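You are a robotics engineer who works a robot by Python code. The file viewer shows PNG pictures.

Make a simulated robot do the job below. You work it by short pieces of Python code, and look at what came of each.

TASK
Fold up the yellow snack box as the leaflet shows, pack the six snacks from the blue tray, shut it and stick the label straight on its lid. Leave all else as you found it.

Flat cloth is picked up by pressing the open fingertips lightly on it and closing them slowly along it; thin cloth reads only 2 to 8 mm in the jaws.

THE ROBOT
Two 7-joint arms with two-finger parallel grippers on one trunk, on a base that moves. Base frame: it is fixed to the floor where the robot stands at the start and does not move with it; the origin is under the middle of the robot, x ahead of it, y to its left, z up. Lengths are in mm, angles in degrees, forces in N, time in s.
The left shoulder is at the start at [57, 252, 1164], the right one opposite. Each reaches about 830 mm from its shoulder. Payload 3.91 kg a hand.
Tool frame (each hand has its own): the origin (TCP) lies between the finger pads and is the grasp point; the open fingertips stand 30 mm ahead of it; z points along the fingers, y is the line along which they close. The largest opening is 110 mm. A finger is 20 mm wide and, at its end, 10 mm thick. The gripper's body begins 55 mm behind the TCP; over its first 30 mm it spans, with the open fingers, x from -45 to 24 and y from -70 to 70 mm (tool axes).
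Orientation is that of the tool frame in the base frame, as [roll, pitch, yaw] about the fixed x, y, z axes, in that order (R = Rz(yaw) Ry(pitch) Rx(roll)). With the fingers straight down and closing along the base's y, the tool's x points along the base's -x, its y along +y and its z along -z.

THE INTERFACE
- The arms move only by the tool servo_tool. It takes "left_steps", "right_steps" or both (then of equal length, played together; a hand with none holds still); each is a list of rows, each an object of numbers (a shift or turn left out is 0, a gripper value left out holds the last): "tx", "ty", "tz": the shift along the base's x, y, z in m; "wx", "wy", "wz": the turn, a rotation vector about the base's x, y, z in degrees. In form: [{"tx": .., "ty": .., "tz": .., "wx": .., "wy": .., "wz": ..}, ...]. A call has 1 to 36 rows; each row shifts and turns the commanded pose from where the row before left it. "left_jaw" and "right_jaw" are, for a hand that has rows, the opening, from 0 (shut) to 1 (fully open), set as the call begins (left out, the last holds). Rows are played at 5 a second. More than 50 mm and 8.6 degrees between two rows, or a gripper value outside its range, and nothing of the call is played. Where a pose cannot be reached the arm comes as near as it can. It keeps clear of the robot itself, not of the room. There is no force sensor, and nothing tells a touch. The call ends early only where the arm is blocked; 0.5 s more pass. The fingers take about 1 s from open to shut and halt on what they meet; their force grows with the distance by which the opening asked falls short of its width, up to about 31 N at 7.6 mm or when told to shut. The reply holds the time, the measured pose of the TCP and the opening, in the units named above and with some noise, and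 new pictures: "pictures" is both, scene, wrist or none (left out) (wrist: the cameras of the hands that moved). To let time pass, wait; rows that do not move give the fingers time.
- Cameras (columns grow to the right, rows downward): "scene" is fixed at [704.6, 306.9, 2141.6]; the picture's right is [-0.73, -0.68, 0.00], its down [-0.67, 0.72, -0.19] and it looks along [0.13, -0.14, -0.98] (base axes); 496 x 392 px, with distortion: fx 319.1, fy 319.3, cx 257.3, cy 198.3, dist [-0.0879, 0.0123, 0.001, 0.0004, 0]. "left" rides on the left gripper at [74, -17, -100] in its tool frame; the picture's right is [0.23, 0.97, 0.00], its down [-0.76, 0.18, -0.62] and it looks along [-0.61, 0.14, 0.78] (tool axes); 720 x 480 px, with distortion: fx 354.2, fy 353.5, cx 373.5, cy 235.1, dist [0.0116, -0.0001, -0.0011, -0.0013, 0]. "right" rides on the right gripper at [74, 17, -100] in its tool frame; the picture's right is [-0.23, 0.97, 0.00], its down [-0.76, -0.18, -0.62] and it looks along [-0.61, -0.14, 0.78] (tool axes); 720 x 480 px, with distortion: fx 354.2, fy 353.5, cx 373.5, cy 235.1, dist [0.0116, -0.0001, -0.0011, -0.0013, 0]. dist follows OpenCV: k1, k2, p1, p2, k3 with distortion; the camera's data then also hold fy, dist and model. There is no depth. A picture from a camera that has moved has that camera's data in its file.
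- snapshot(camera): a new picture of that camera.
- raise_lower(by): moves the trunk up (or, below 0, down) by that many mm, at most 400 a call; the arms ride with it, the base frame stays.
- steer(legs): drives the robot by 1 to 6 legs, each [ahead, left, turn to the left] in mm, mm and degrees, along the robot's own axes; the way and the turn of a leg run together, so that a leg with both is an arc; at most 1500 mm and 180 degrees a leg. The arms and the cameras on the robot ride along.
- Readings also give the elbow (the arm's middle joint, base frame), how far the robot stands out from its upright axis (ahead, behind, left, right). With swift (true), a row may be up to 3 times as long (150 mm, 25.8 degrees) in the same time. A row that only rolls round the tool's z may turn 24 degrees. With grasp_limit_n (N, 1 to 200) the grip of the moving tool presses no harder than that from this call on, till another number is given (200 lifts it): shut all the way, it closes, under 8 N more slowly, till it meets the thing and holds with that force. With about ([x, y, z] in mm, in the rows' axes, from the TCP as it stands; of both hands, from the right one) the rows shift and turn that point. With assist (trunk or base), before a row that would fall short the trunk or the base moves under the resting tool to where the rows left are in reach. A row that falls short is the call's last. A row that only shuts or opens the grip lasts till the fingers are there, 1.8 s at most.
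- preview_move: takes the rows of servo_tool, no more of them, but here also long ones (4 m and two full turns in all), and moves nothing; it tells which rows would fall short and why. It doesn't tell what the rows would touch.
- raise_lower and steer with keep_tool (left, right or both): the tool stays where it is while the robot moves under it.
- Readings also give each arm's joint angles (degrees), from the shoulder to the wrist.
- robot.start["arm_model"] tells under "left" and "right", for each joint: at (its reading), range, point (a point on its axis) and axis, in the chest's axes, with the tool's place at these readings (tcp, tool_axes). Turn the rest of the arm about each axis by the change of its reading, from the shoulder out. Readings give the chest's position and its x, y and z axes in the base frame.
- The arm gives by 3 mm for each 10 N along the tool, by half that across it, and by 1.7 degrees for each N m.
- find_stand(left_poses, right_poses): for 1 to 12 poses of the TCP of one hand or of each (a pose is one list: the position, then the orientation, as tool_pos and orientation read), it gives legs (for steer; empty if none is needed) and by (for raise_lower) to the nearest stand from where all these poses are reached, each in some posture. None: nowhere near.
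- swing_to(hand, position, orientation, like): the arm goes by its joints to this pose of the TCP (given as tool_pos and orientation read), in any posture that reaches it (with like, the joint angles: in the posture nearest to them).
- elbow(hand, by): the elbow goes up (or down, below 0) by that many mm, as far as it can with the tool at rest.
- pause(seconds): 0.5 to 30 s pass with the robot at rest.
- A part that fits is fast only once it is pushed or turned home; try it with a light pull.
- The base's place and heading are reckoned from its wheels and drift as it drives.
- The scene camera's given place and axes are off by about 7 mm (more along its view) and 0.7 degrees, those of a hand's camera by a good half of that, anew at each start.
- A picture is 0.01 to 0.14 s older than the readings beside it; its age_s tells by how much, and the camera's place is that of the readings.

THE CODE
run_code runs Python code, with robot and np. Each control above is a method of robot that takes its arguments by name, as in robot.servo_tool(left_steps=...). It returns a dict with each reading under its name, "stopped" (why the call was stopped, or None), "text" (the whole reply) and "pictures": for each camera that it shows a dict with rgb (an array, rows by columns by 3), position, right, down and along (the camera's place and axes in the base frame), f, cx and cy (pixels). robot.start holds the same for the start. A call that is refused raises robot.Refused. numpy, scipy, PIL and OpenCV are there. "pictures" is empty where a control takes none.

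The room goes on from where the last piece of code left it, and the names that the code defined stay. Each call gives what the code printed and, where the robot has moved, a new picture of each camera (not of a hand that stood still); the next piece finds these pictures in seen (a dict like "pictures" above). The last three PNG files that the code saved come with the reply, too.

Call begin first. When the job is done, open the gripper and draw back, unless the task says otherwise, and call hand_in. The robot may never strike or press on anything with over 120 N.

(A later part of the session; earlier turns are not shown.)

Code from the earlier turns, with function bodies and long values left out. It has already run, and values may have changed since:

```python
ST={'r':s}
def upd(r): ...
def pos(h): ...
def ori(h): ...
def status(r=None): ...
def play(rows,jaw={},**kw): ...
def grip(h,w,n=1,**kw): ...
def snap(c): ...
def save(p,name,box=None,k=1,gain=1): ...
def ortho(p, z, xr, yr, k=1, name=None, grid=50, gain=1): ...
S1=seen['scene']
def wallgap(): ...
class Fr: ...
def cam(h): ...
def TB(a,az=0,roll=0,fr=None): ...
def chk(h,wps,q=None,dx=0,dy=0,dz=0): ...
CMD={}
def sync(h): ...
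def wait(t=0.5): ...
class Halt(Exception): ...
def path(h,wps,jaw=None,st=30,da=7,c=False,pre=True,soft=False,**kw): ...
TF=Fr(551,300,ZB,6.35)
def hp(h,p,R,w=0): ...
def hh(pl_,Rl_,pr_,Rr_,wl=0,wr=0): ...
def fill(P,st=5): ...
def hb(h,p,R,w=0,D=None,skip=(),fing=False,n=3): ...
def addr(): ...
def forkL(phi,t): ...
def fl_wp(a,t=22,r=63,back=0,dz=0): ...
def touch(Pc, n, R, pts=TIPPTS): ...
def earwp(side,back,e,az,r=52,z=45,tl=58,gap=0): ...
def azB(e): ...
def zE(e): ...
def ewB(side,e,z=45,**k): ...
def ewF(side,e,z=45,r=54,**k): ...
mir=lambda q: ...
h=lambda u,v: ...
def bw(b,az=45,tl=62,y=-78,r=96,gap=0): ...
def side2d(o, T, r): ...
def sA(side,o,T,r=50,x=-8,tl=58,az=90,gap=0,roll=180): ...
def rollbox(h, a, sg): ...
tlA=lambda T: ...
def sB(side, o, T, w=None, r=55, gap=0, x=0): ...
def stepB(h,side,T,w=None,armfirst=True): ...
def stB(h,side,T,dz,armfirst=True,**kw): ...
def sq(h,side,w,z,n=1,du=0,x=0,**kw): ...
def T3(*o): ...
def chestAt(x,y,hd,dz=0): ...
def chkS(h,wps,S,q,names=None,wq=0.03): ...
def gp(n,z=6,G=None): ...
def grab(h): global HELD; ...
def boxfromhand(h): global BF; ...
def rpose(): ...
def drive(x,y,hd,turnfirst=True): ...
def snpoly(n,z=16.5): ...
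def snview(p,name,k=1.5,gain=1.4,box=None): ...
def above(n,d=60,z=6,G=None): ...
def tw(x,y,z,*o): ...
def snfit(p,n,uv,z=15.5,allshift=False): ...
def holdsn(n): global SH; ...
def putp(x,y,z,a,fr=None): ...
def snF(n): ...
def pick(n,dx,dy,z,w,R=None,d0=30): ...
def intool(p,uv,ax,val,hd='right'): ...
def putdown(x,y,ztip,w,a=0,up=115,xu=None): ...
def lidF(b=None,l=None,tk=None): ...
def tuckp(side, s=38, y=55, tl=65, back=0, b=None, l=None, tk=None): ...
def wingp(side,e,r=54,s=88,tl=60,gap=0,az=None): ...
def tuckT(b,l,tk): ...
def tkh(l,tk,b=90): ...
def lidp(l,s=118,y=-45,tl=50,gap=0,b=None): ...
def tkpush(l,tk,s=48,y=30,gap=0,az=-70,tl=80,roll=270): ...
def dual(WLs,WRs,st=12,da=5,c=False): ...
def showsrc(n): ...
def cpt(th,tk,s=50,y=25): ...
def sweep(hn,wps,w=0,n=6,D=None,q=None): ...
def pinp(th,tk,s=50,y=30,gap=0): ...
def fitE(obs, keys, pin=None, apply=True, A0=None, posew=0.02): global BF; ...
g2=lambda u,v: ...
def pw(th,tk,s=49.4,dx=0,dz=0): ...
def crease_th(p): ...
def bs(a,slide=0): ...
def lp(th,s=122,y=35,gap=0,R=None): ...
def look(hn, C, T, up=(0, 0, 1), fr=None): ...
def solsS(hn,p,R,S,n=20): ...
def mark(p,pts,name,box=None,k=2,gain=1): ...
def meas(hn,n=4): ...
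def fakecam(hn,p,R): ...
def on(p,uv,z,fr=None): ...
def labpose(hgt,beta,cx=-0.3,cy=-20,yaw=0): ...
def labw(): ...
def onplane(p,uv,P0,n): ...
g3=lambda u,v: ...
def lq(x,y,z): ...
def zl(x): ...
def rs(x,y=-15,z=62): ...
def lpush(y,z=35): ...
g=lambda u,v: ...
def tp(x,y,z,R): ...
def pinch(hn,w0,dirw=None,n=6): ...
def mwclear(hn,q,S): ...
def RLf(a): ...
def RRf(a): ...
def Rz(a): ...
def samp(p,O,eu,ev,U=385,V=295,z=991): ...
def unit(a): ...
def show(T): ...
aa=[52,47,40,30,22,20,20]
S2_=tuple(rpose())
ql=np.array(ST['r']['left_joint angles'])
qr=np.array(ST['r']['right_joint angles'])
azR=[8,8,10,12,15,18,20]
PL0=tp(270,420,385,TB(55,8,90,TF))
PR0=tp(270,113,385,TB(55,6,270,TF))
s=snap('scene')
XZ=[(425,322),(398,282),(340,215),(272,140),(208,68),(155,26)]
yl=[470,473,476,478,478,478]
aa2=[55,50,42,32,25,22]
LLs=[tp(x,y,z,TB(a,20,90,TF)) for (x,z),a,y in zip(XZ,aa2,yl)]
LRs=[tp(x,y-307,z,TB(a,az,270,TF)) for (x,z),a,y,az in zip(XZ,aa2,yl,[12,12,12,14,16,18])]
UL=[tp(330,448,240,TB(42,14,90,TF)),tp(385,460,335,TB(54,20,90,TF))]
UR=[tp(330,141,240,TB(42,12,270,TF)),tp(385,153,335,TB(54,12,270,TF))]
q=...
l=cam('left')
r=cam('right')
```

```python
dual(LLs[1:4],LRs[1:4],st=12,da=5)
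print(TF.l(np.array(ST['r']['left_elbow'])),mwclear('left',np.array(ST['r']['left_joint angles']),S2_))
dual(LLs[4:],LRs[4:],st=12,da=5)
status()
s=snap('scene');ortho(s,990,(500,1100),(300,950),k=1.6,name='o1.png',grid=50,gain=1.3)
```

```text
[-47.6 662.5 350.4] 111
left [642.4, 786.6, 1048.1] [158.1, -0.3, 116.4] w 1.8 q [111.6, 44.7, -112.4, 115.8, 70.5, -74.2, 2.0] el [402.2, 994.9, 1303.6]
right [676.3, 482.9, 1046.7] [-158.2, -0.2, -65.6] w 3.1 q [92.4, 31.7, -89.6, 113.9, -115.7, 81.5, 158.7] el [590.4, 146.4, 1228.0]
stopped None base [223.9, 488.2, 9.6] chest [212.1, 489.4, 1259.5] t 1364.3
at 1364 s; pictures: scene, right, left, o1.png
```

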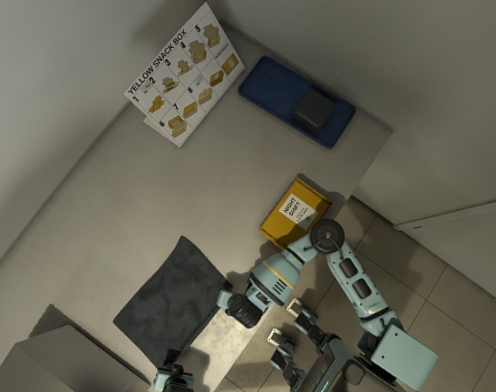

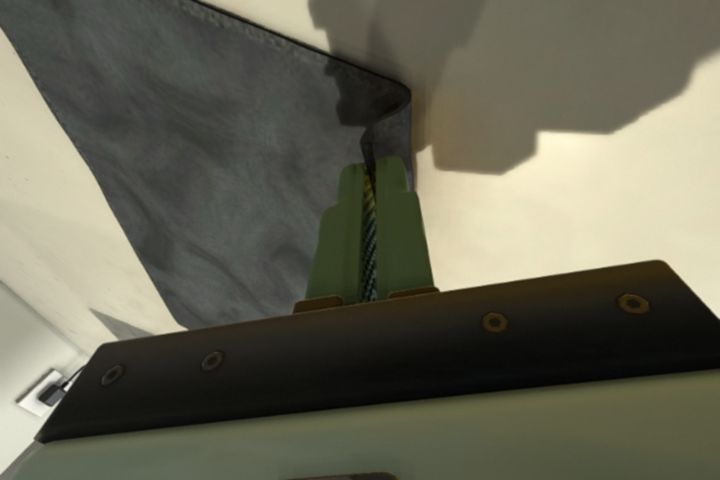

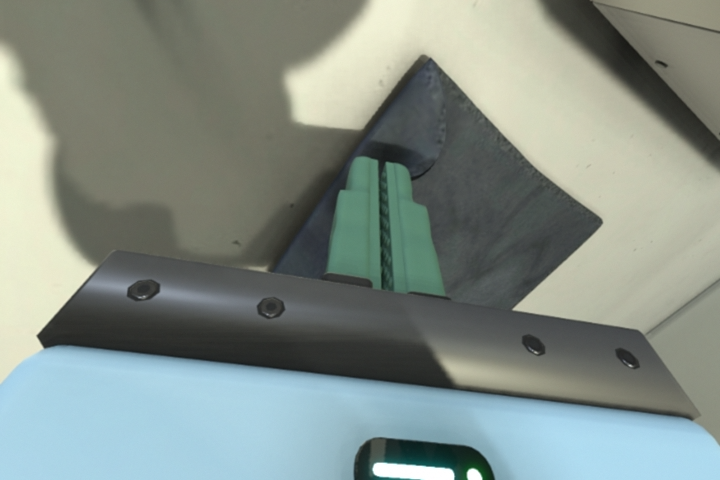

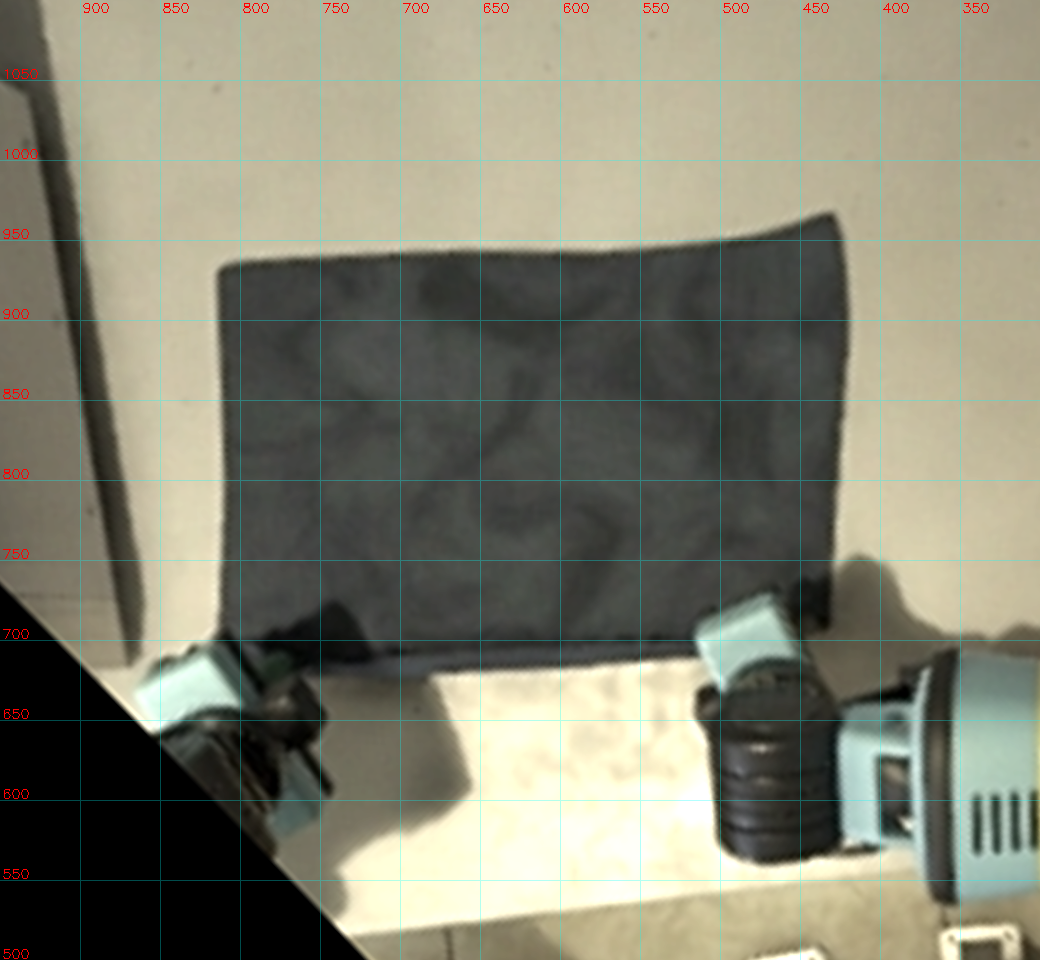

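```python
dual([tp(150,474,14,TB(30,15,90,TF))],[tp(158,167,14,TB(30,14,270,TF))],st=6,da=4)
rr=upd(robot.steer(legs=[[-45.,0.,0.]]));print(rr['stopped'],rpose());sync('left');sync('right')
print(TF.l(pos('left')+ori('left').apply([0,0,30])),TF.l(pos('right')+ori('right').apply([0,0,30])))
s=snap('scene');ortho(s,990,(500,1100),(300,950),k=1.6,name='o1.png',grid=50,gain=1.3)
status()
```

```text
None [-344.9  223.5    3.2]
[106.6 471.2  12.1] [113.9 163.8  12.3]
left [590.9, 774.8, 1030.6] [150.3, 0.3, 111.2] w 1.8 q [109.5, 46.5, -114.9, 122.5, 56.5, -72.4, 6.3] el [352.5, 991.4, 1293.9]
right [632.0, 469.9, 1030.7] [-149.7, 0.3, -69.3] w 3.1 q [89.4, 33.6, -91.7, 119.3, -129.0, 80.5, 168.0] el [542.1, 127.6, 1211.2]
stopped None base [183.5, 484.0, 9.6] chest [169.3, 481.7, 1259.2] t 1367.3
at 1367 s; pictures: scene, right, left, o1.png
```

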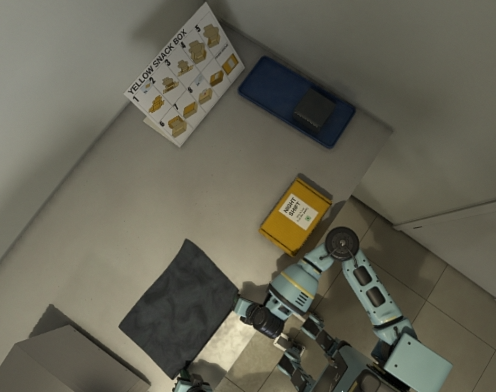

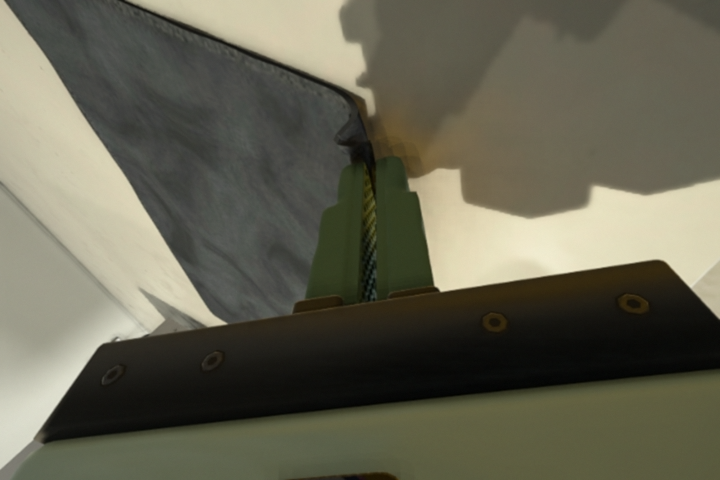

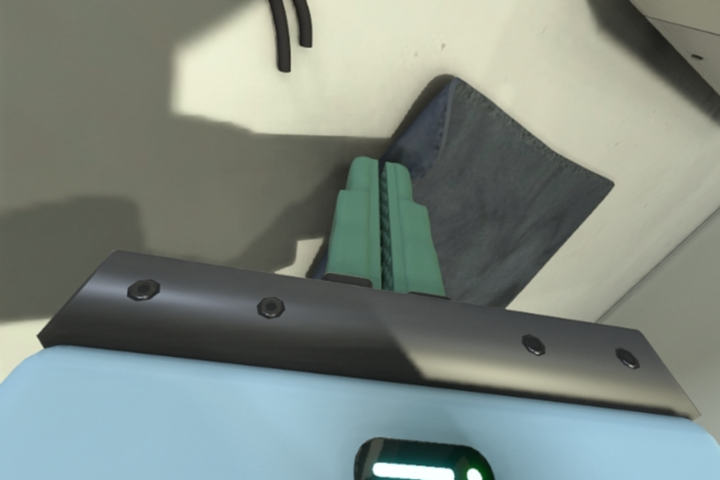

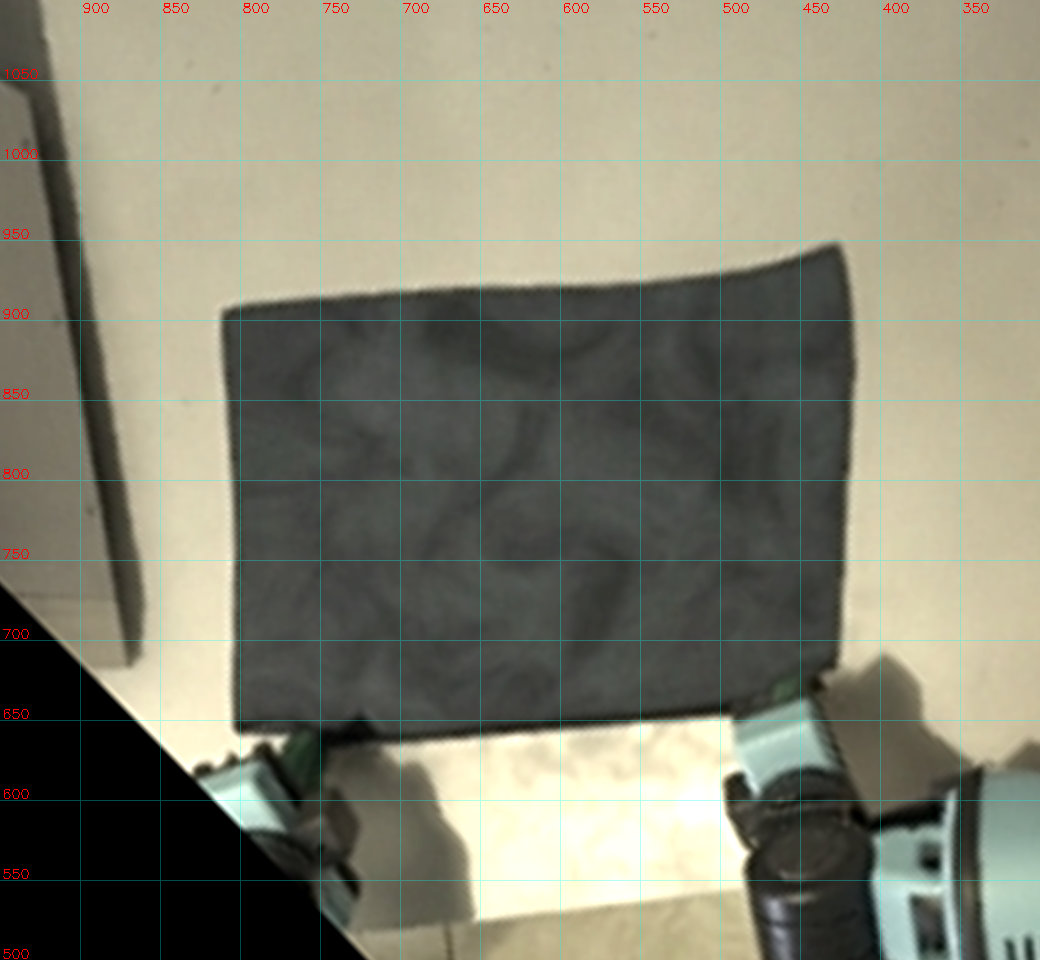

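```python
l=cam('left');print([on(l,uv,-1,TF).round() for uv in [(284,70),(306,46)]])
dual([tp(88,468,8,TB(34,12,90,TF))],[tp(104,162,8,TB(28,20,270,TF))],st=5,da=3)
status()
play({'left':[{}]*2,'right':[{}]*2},{'left':22,'right':22})
l=cam('left');r=cam('right');save(l,'l.png',gain=1.5);save(r,'r.png',gain=1.8)
```

```text
[array([ 60., 494.,  -1.]), array([ 64., 504.,  -1.])]
left [570.4, 769.4, 1027.2] [146.0, 0.0, 108.3] w 1.8 q [108.2, 48.1, -116.4, 128.7, 47.9, -74.0, 9.9] el [343.9, 996.6, 1284.8]
right [622.5, 467.3, 1027.4] [-152.0, -0.1, -63.7] w 3.1 q [89.4, 35.1, -91.7, 120.1, -125.9, 78.3, 161.7] el [542.1, 118.6, 1211.6]
stopped None base [183.3, 484.0, 9.6] chest [167.2, 481.6, 1259.4] t 1369.7
at 1372 s; pictures: scene, right, left, l.png, r.png
```

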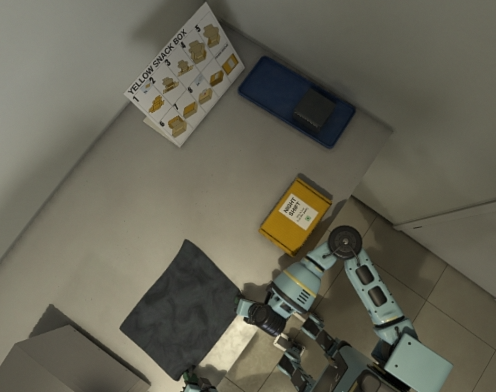

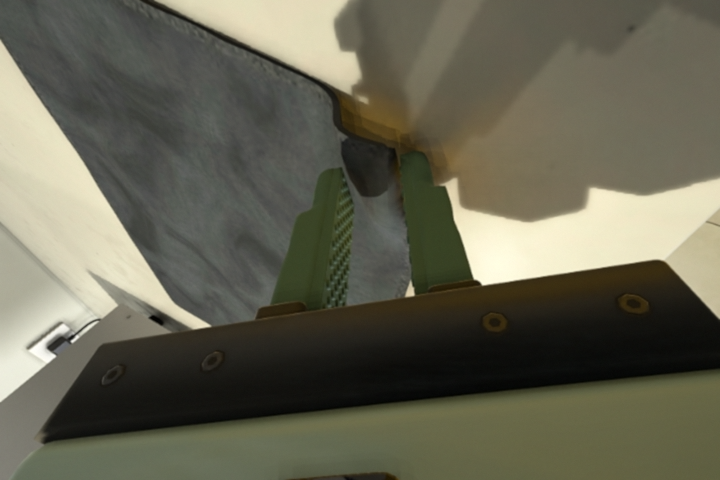

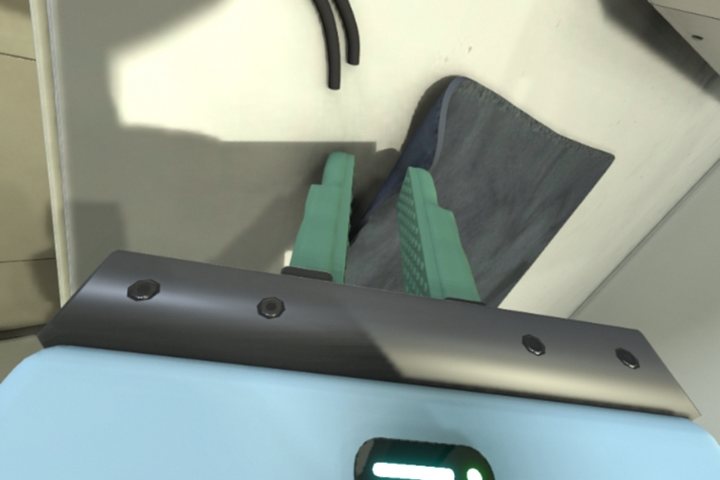

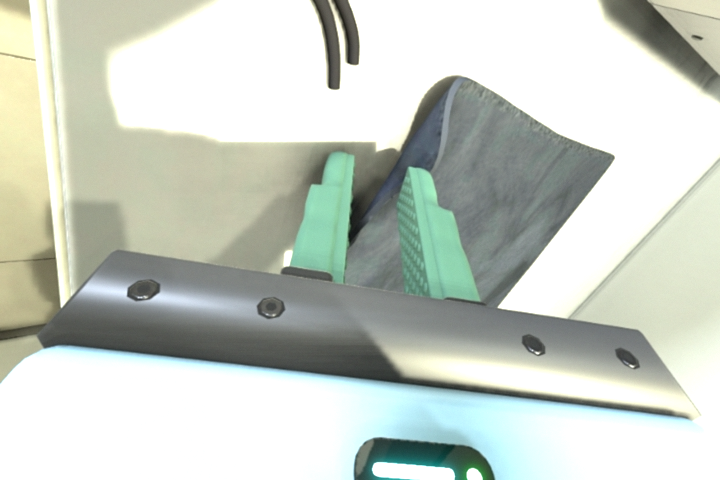

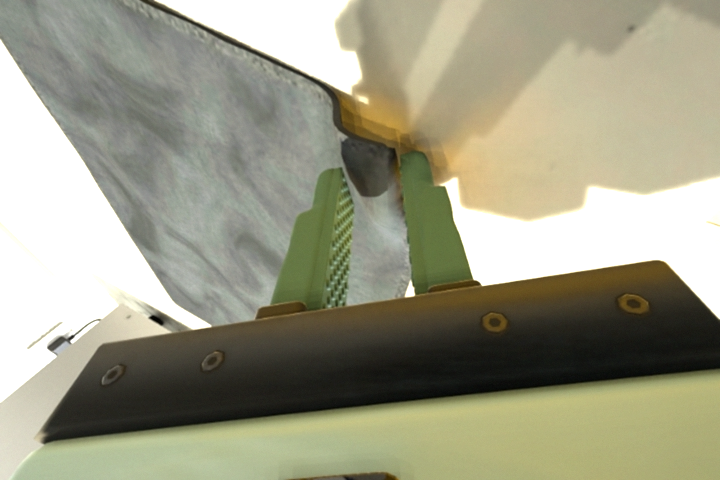

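```python
pl_,Rl_=CMD['left'];pr_,Rr_=CMD['right']
dual([(pl_+TF.R.apply([-14,-3,6]),Rl_),(pl_+TF.R.apply([-22,-6,22]),Rl_),(pl_+TF.R.apply([-10,-30,110]),Rl_)],[(pr_+TF.R.apply([-6,0,8]),Rr_),(pr_+TF.R.apply([-10,0,25]),Rr_),(pr_+TF.R.apply([0,0,110]),Rr_)],st=8,da=3,c=True)
wait(1.5)
l=cam('left');r=cam('right');save(l,'l.png',gain=1.3);save(r,'r.png',gain=1.5)
s=snap('scene');ortho(s,990,(500,1100),(300,950),k=1.6,name='o1.png',grid=50,gain=1.3)
```

```text
at 1378 s; pictures: scene, right, left, l.png, r.png, o1.png
```

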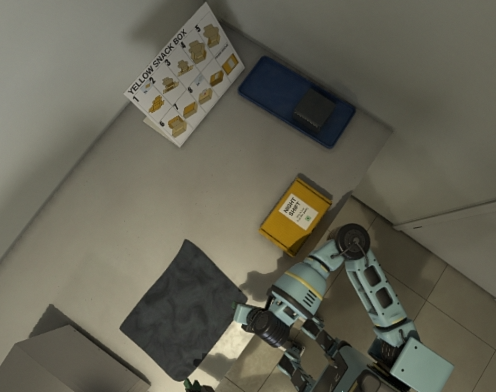

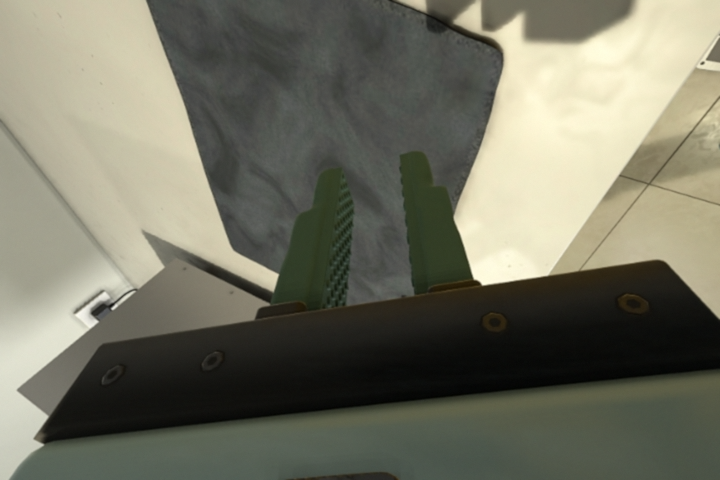

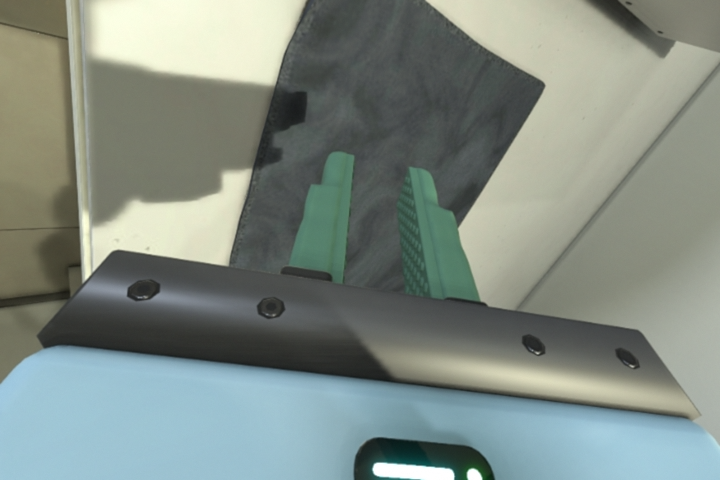

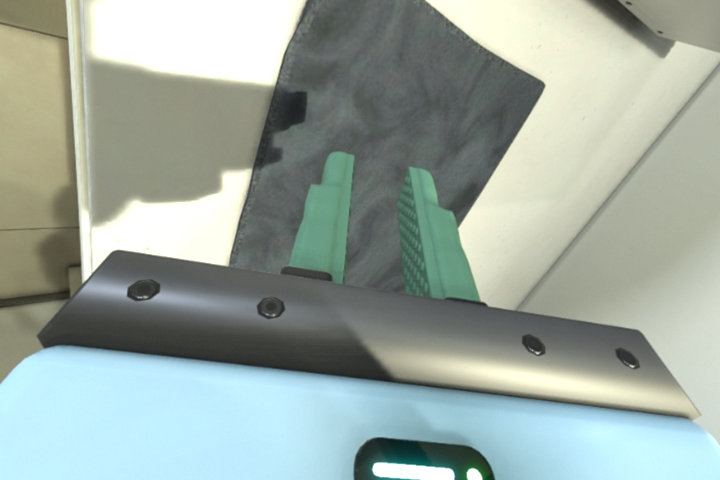

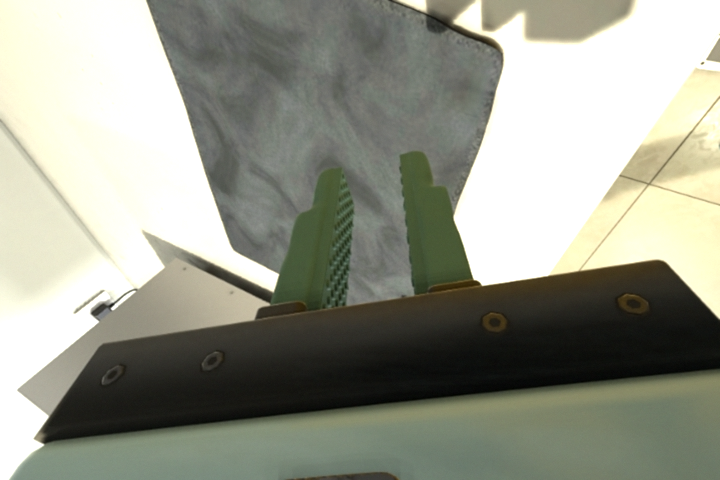

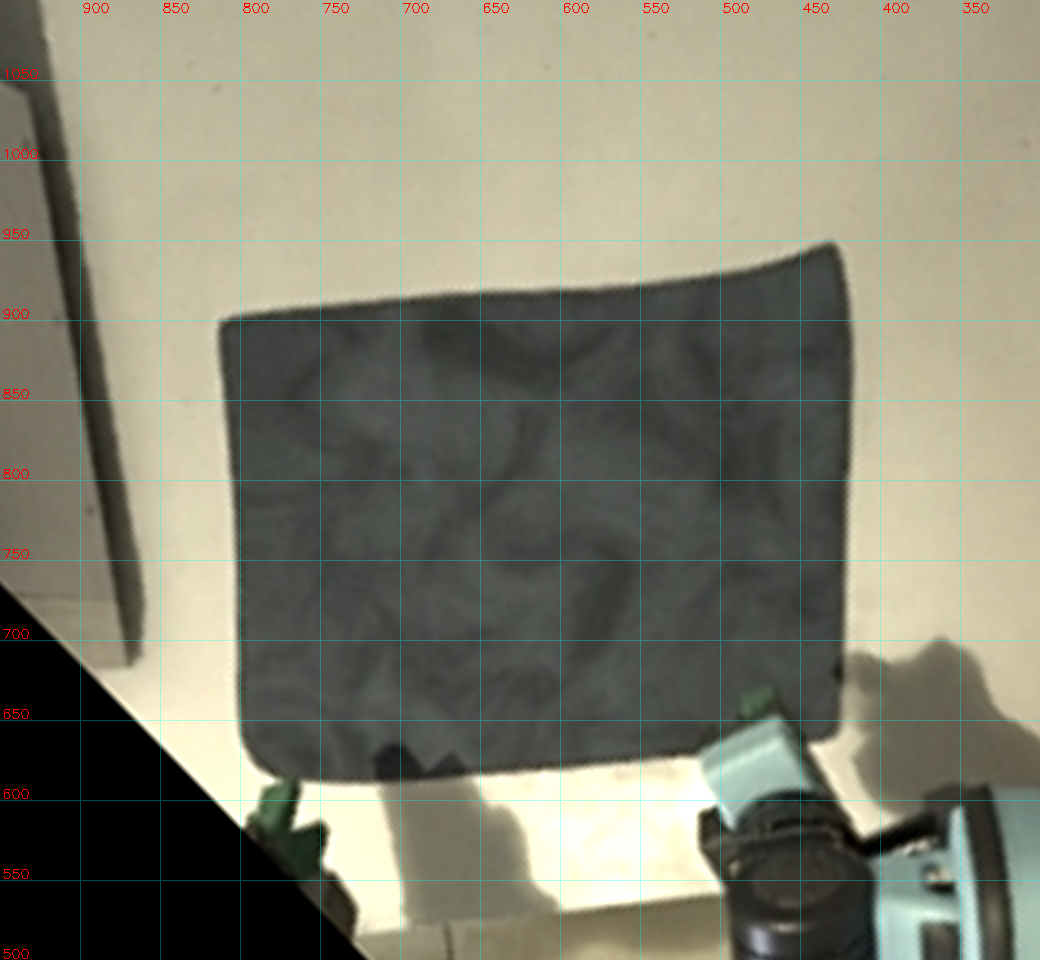

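```python
dual([tp(90,380,230,TB(30,5,45,TF))],[tp(110,100,230,TB(28,10,200,TF))],st=25,da=6)
grip('left',110);grip('right',110)
status()
drive(-430,100,0)
print(wallgap())
p,R=look('right',(20,-60,300),(130,-170,40),(1,-0.3,0),TF)
print(TF.l(p).round());chk('right',[(p,R)])
p2,R2=TF.w([70,-170,230]),TB(10,-10,60,TF);chk('right',[(p2,R2)])
r=cam('right');save(r,'r.png',k=1.3)
```

```text
left [585.1, 685.9, 1248.0] [157.9, 20.7, 142.3] w 109.9 q [127.0, 36.9, -93.9, 117.4, 87.0, -87.3, 37.5] el [366.0, 950.3, 1392.9]
right [633.9, 407.0, 1249.0] [-169.7, -26.2, -5.9] w 109.5 q [115.4, 41.0, -80.4, 117.2, -95.3, 92.8, 89.1] el [515.5, 84.6, 1339.4]
stopped None base [183.3, 484.0, 9.6] chest [167.7, 481.7, 1259.0] t 1382.6
stopped None robot [-431.5   98.2    0.1] gap 345
345
[  68. -106.  194.]
r [ 124.   34. -118.  124. -141.   95.   86.] err 0.1 0.0 elbow [ 429.  -33. 1369.] wrist [ 465.  254. 1262.]
r [122.  45. -98.  92. -81.  93. -64.] err 0.1 0.0 elbow [ 403.  -85. 1356.] wrist [ 606.  141. 1410.]
at 1386 s; pictures: scene, right, left, r.png
```

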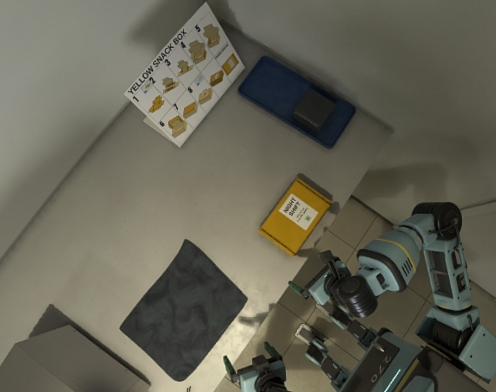

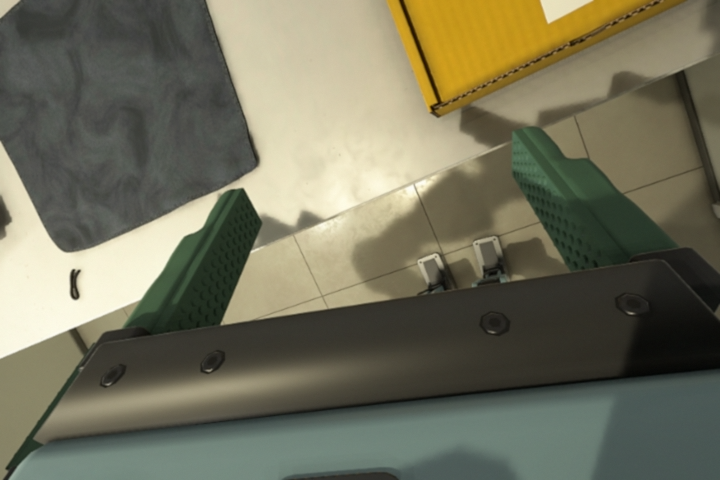

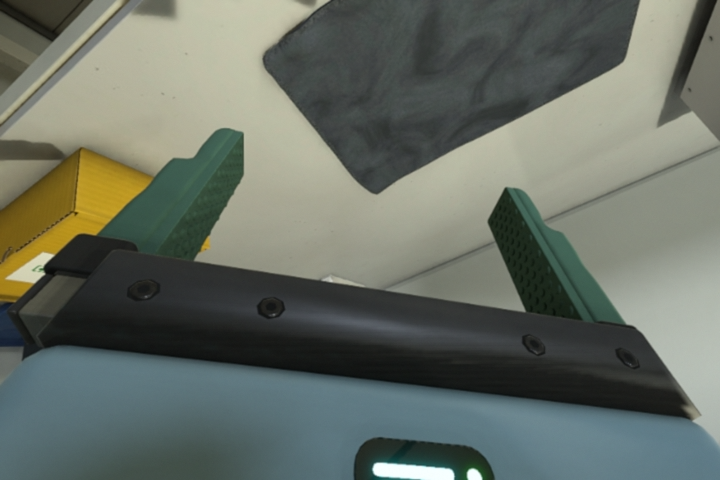

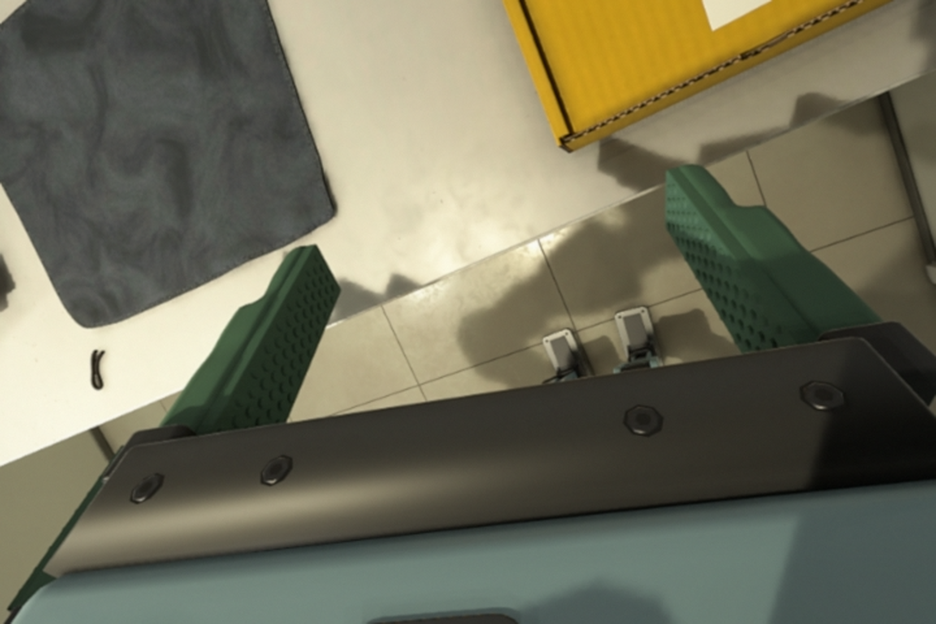

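```python
p,R=look('right',(-10,-90,290),(85,-165,40),(1,-0.3,0),TF)
print(TF.l(p).round());chk('right',[(p,R)])
try: path('right',[(p,R)],st=30,da=7)
except Halt as e:
    print(e);p,R=look('right',(20,-60,300),(130,-170,40),(1,-0.3,0),TF);path('right',[(p,R)],st=30,da=7)
r=cam('right');save(r,'r.png',box=(120,0,620,330),k=2.4,gain=1.1)
s=snap('scene')
a=S1['rgb'].astype(float);b=s['rgb'].astype(float);b*=a[:120,:120].mean()/b[:120,:120].mean()
ov=np.dstack([a.mean(2),b.mean(2),b.mean(2)])*1.5
save(ov,'d.png',k=2.4)
```

```text
[  36. -125.  178.]
r [ 121.   41. -115.  132. -142.   96.   89.] err 0.2 0.0 elbow [ 417.  -69. 1349.] wrist [ 437.  225. 1257.]
at 1388 s; pictures: scene, right, r.png, d.png
```

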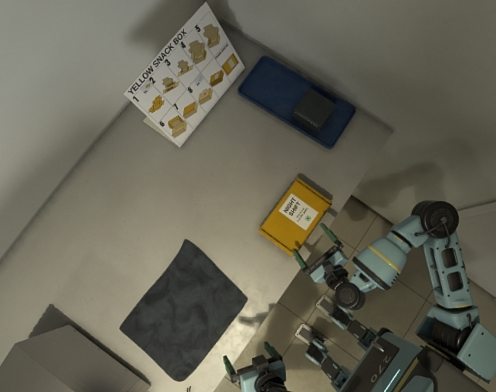

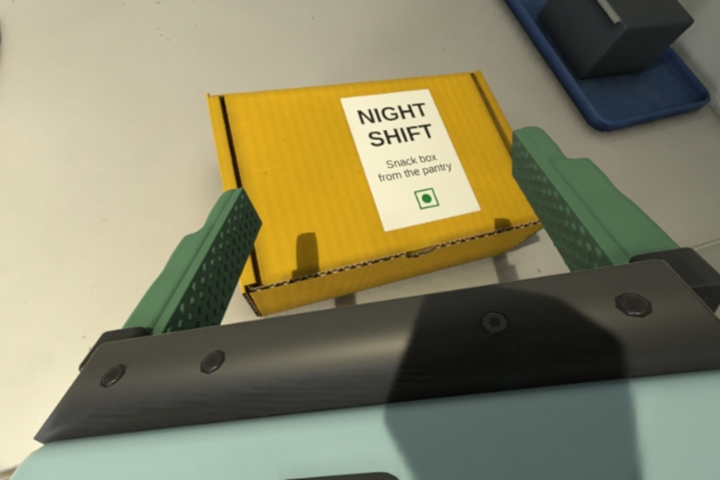

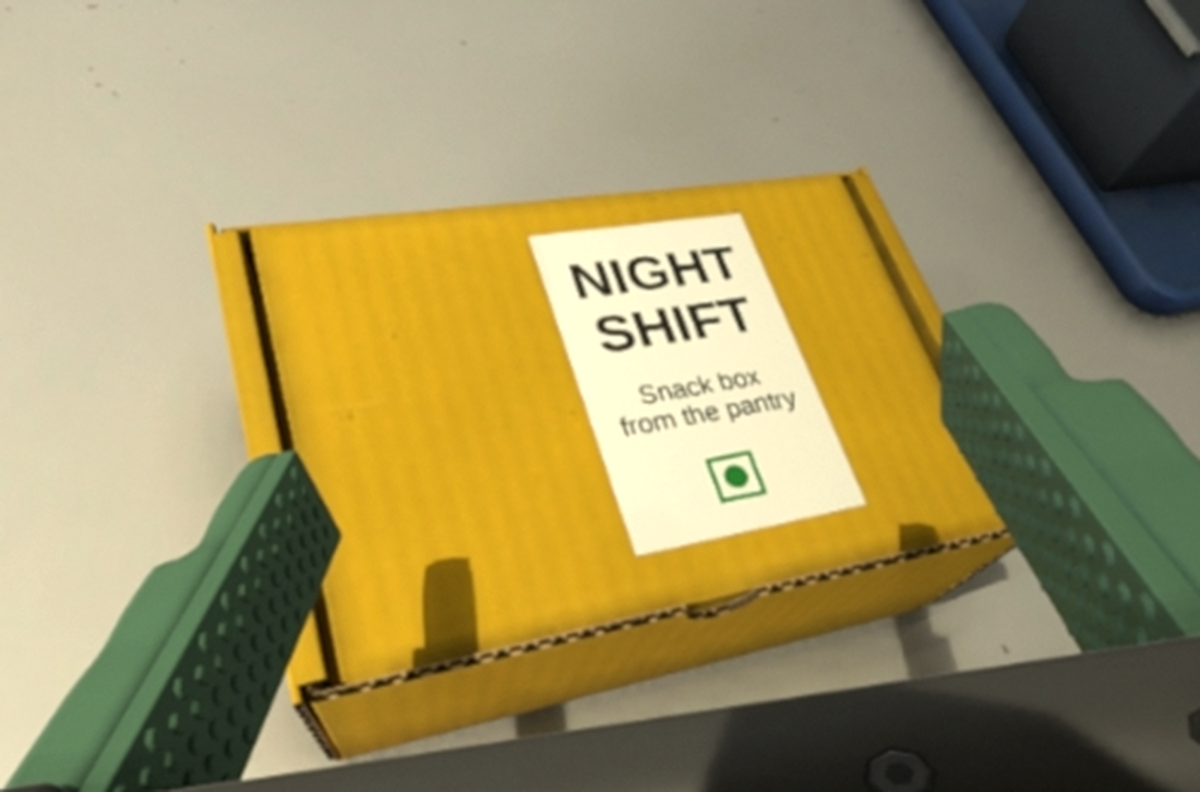

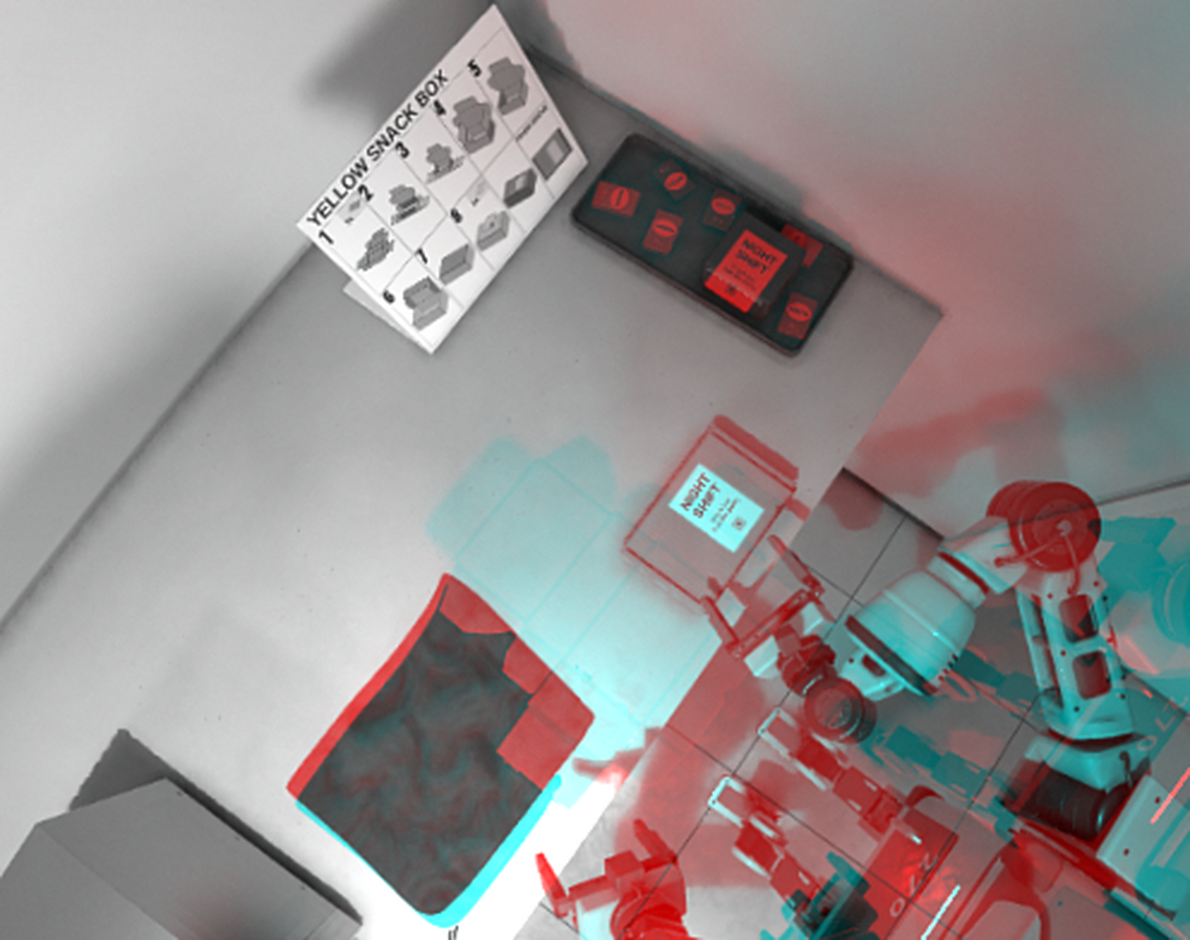

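```python
path('right',[(pos('right')+TF.R.apply([10,10,60]),ori('right'))],st=25)
drive(-540,100,0)
wait(5)
status()
s=snap('scene');save(s,'s.png',k=2)
```

```text
stopped None robot [-533.7  103.     0.2] gap 342
left [417.4, 522.6, 1248.0] [157.8, 20.7, 139.3] w 109.9 q [127.2, 36.9, -93.8, 117.5, 87.0, -87.3, 37.5] el [214.3, 795.8, 1390.0]
right [502.2, 183.4, 1231.2] [140.5, -53.9, 29.9] w 109.5 q [118.1, 41.7, -99.6, 128.1, -136.9, 101.7, 78.3] el [315.6, -76.0, 1344.1]
stopped None base [9.0, 343.3, 6.6] chest [-7.6, 341.0, 1258.5] t 1395.8
at 1396 s; pictures: scene, right, left, s.png
```

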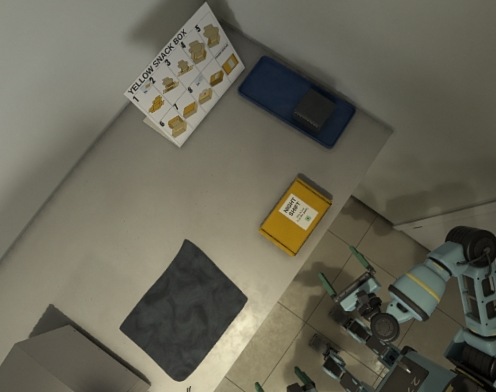

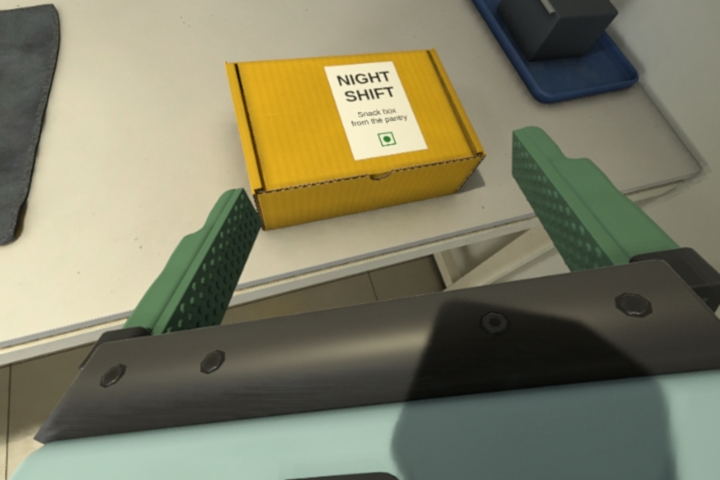

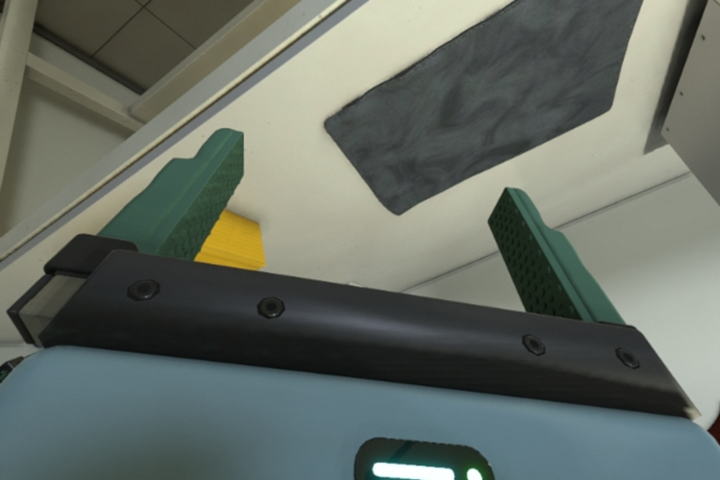

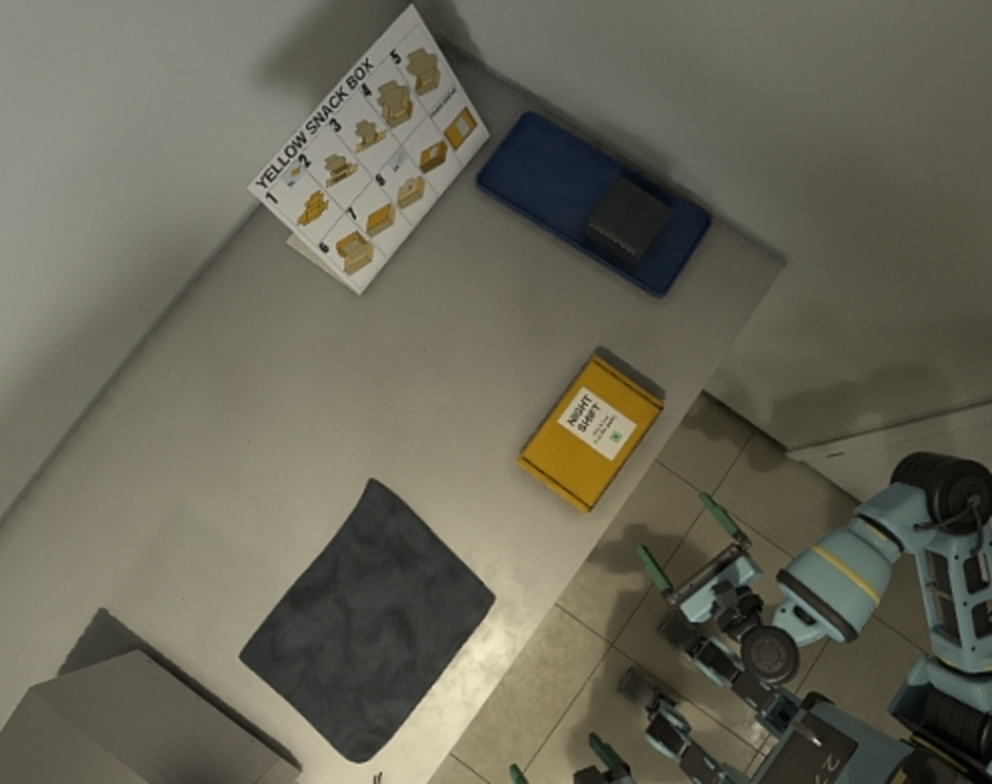

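Request:
hand_in()

```text
Handed in.
```

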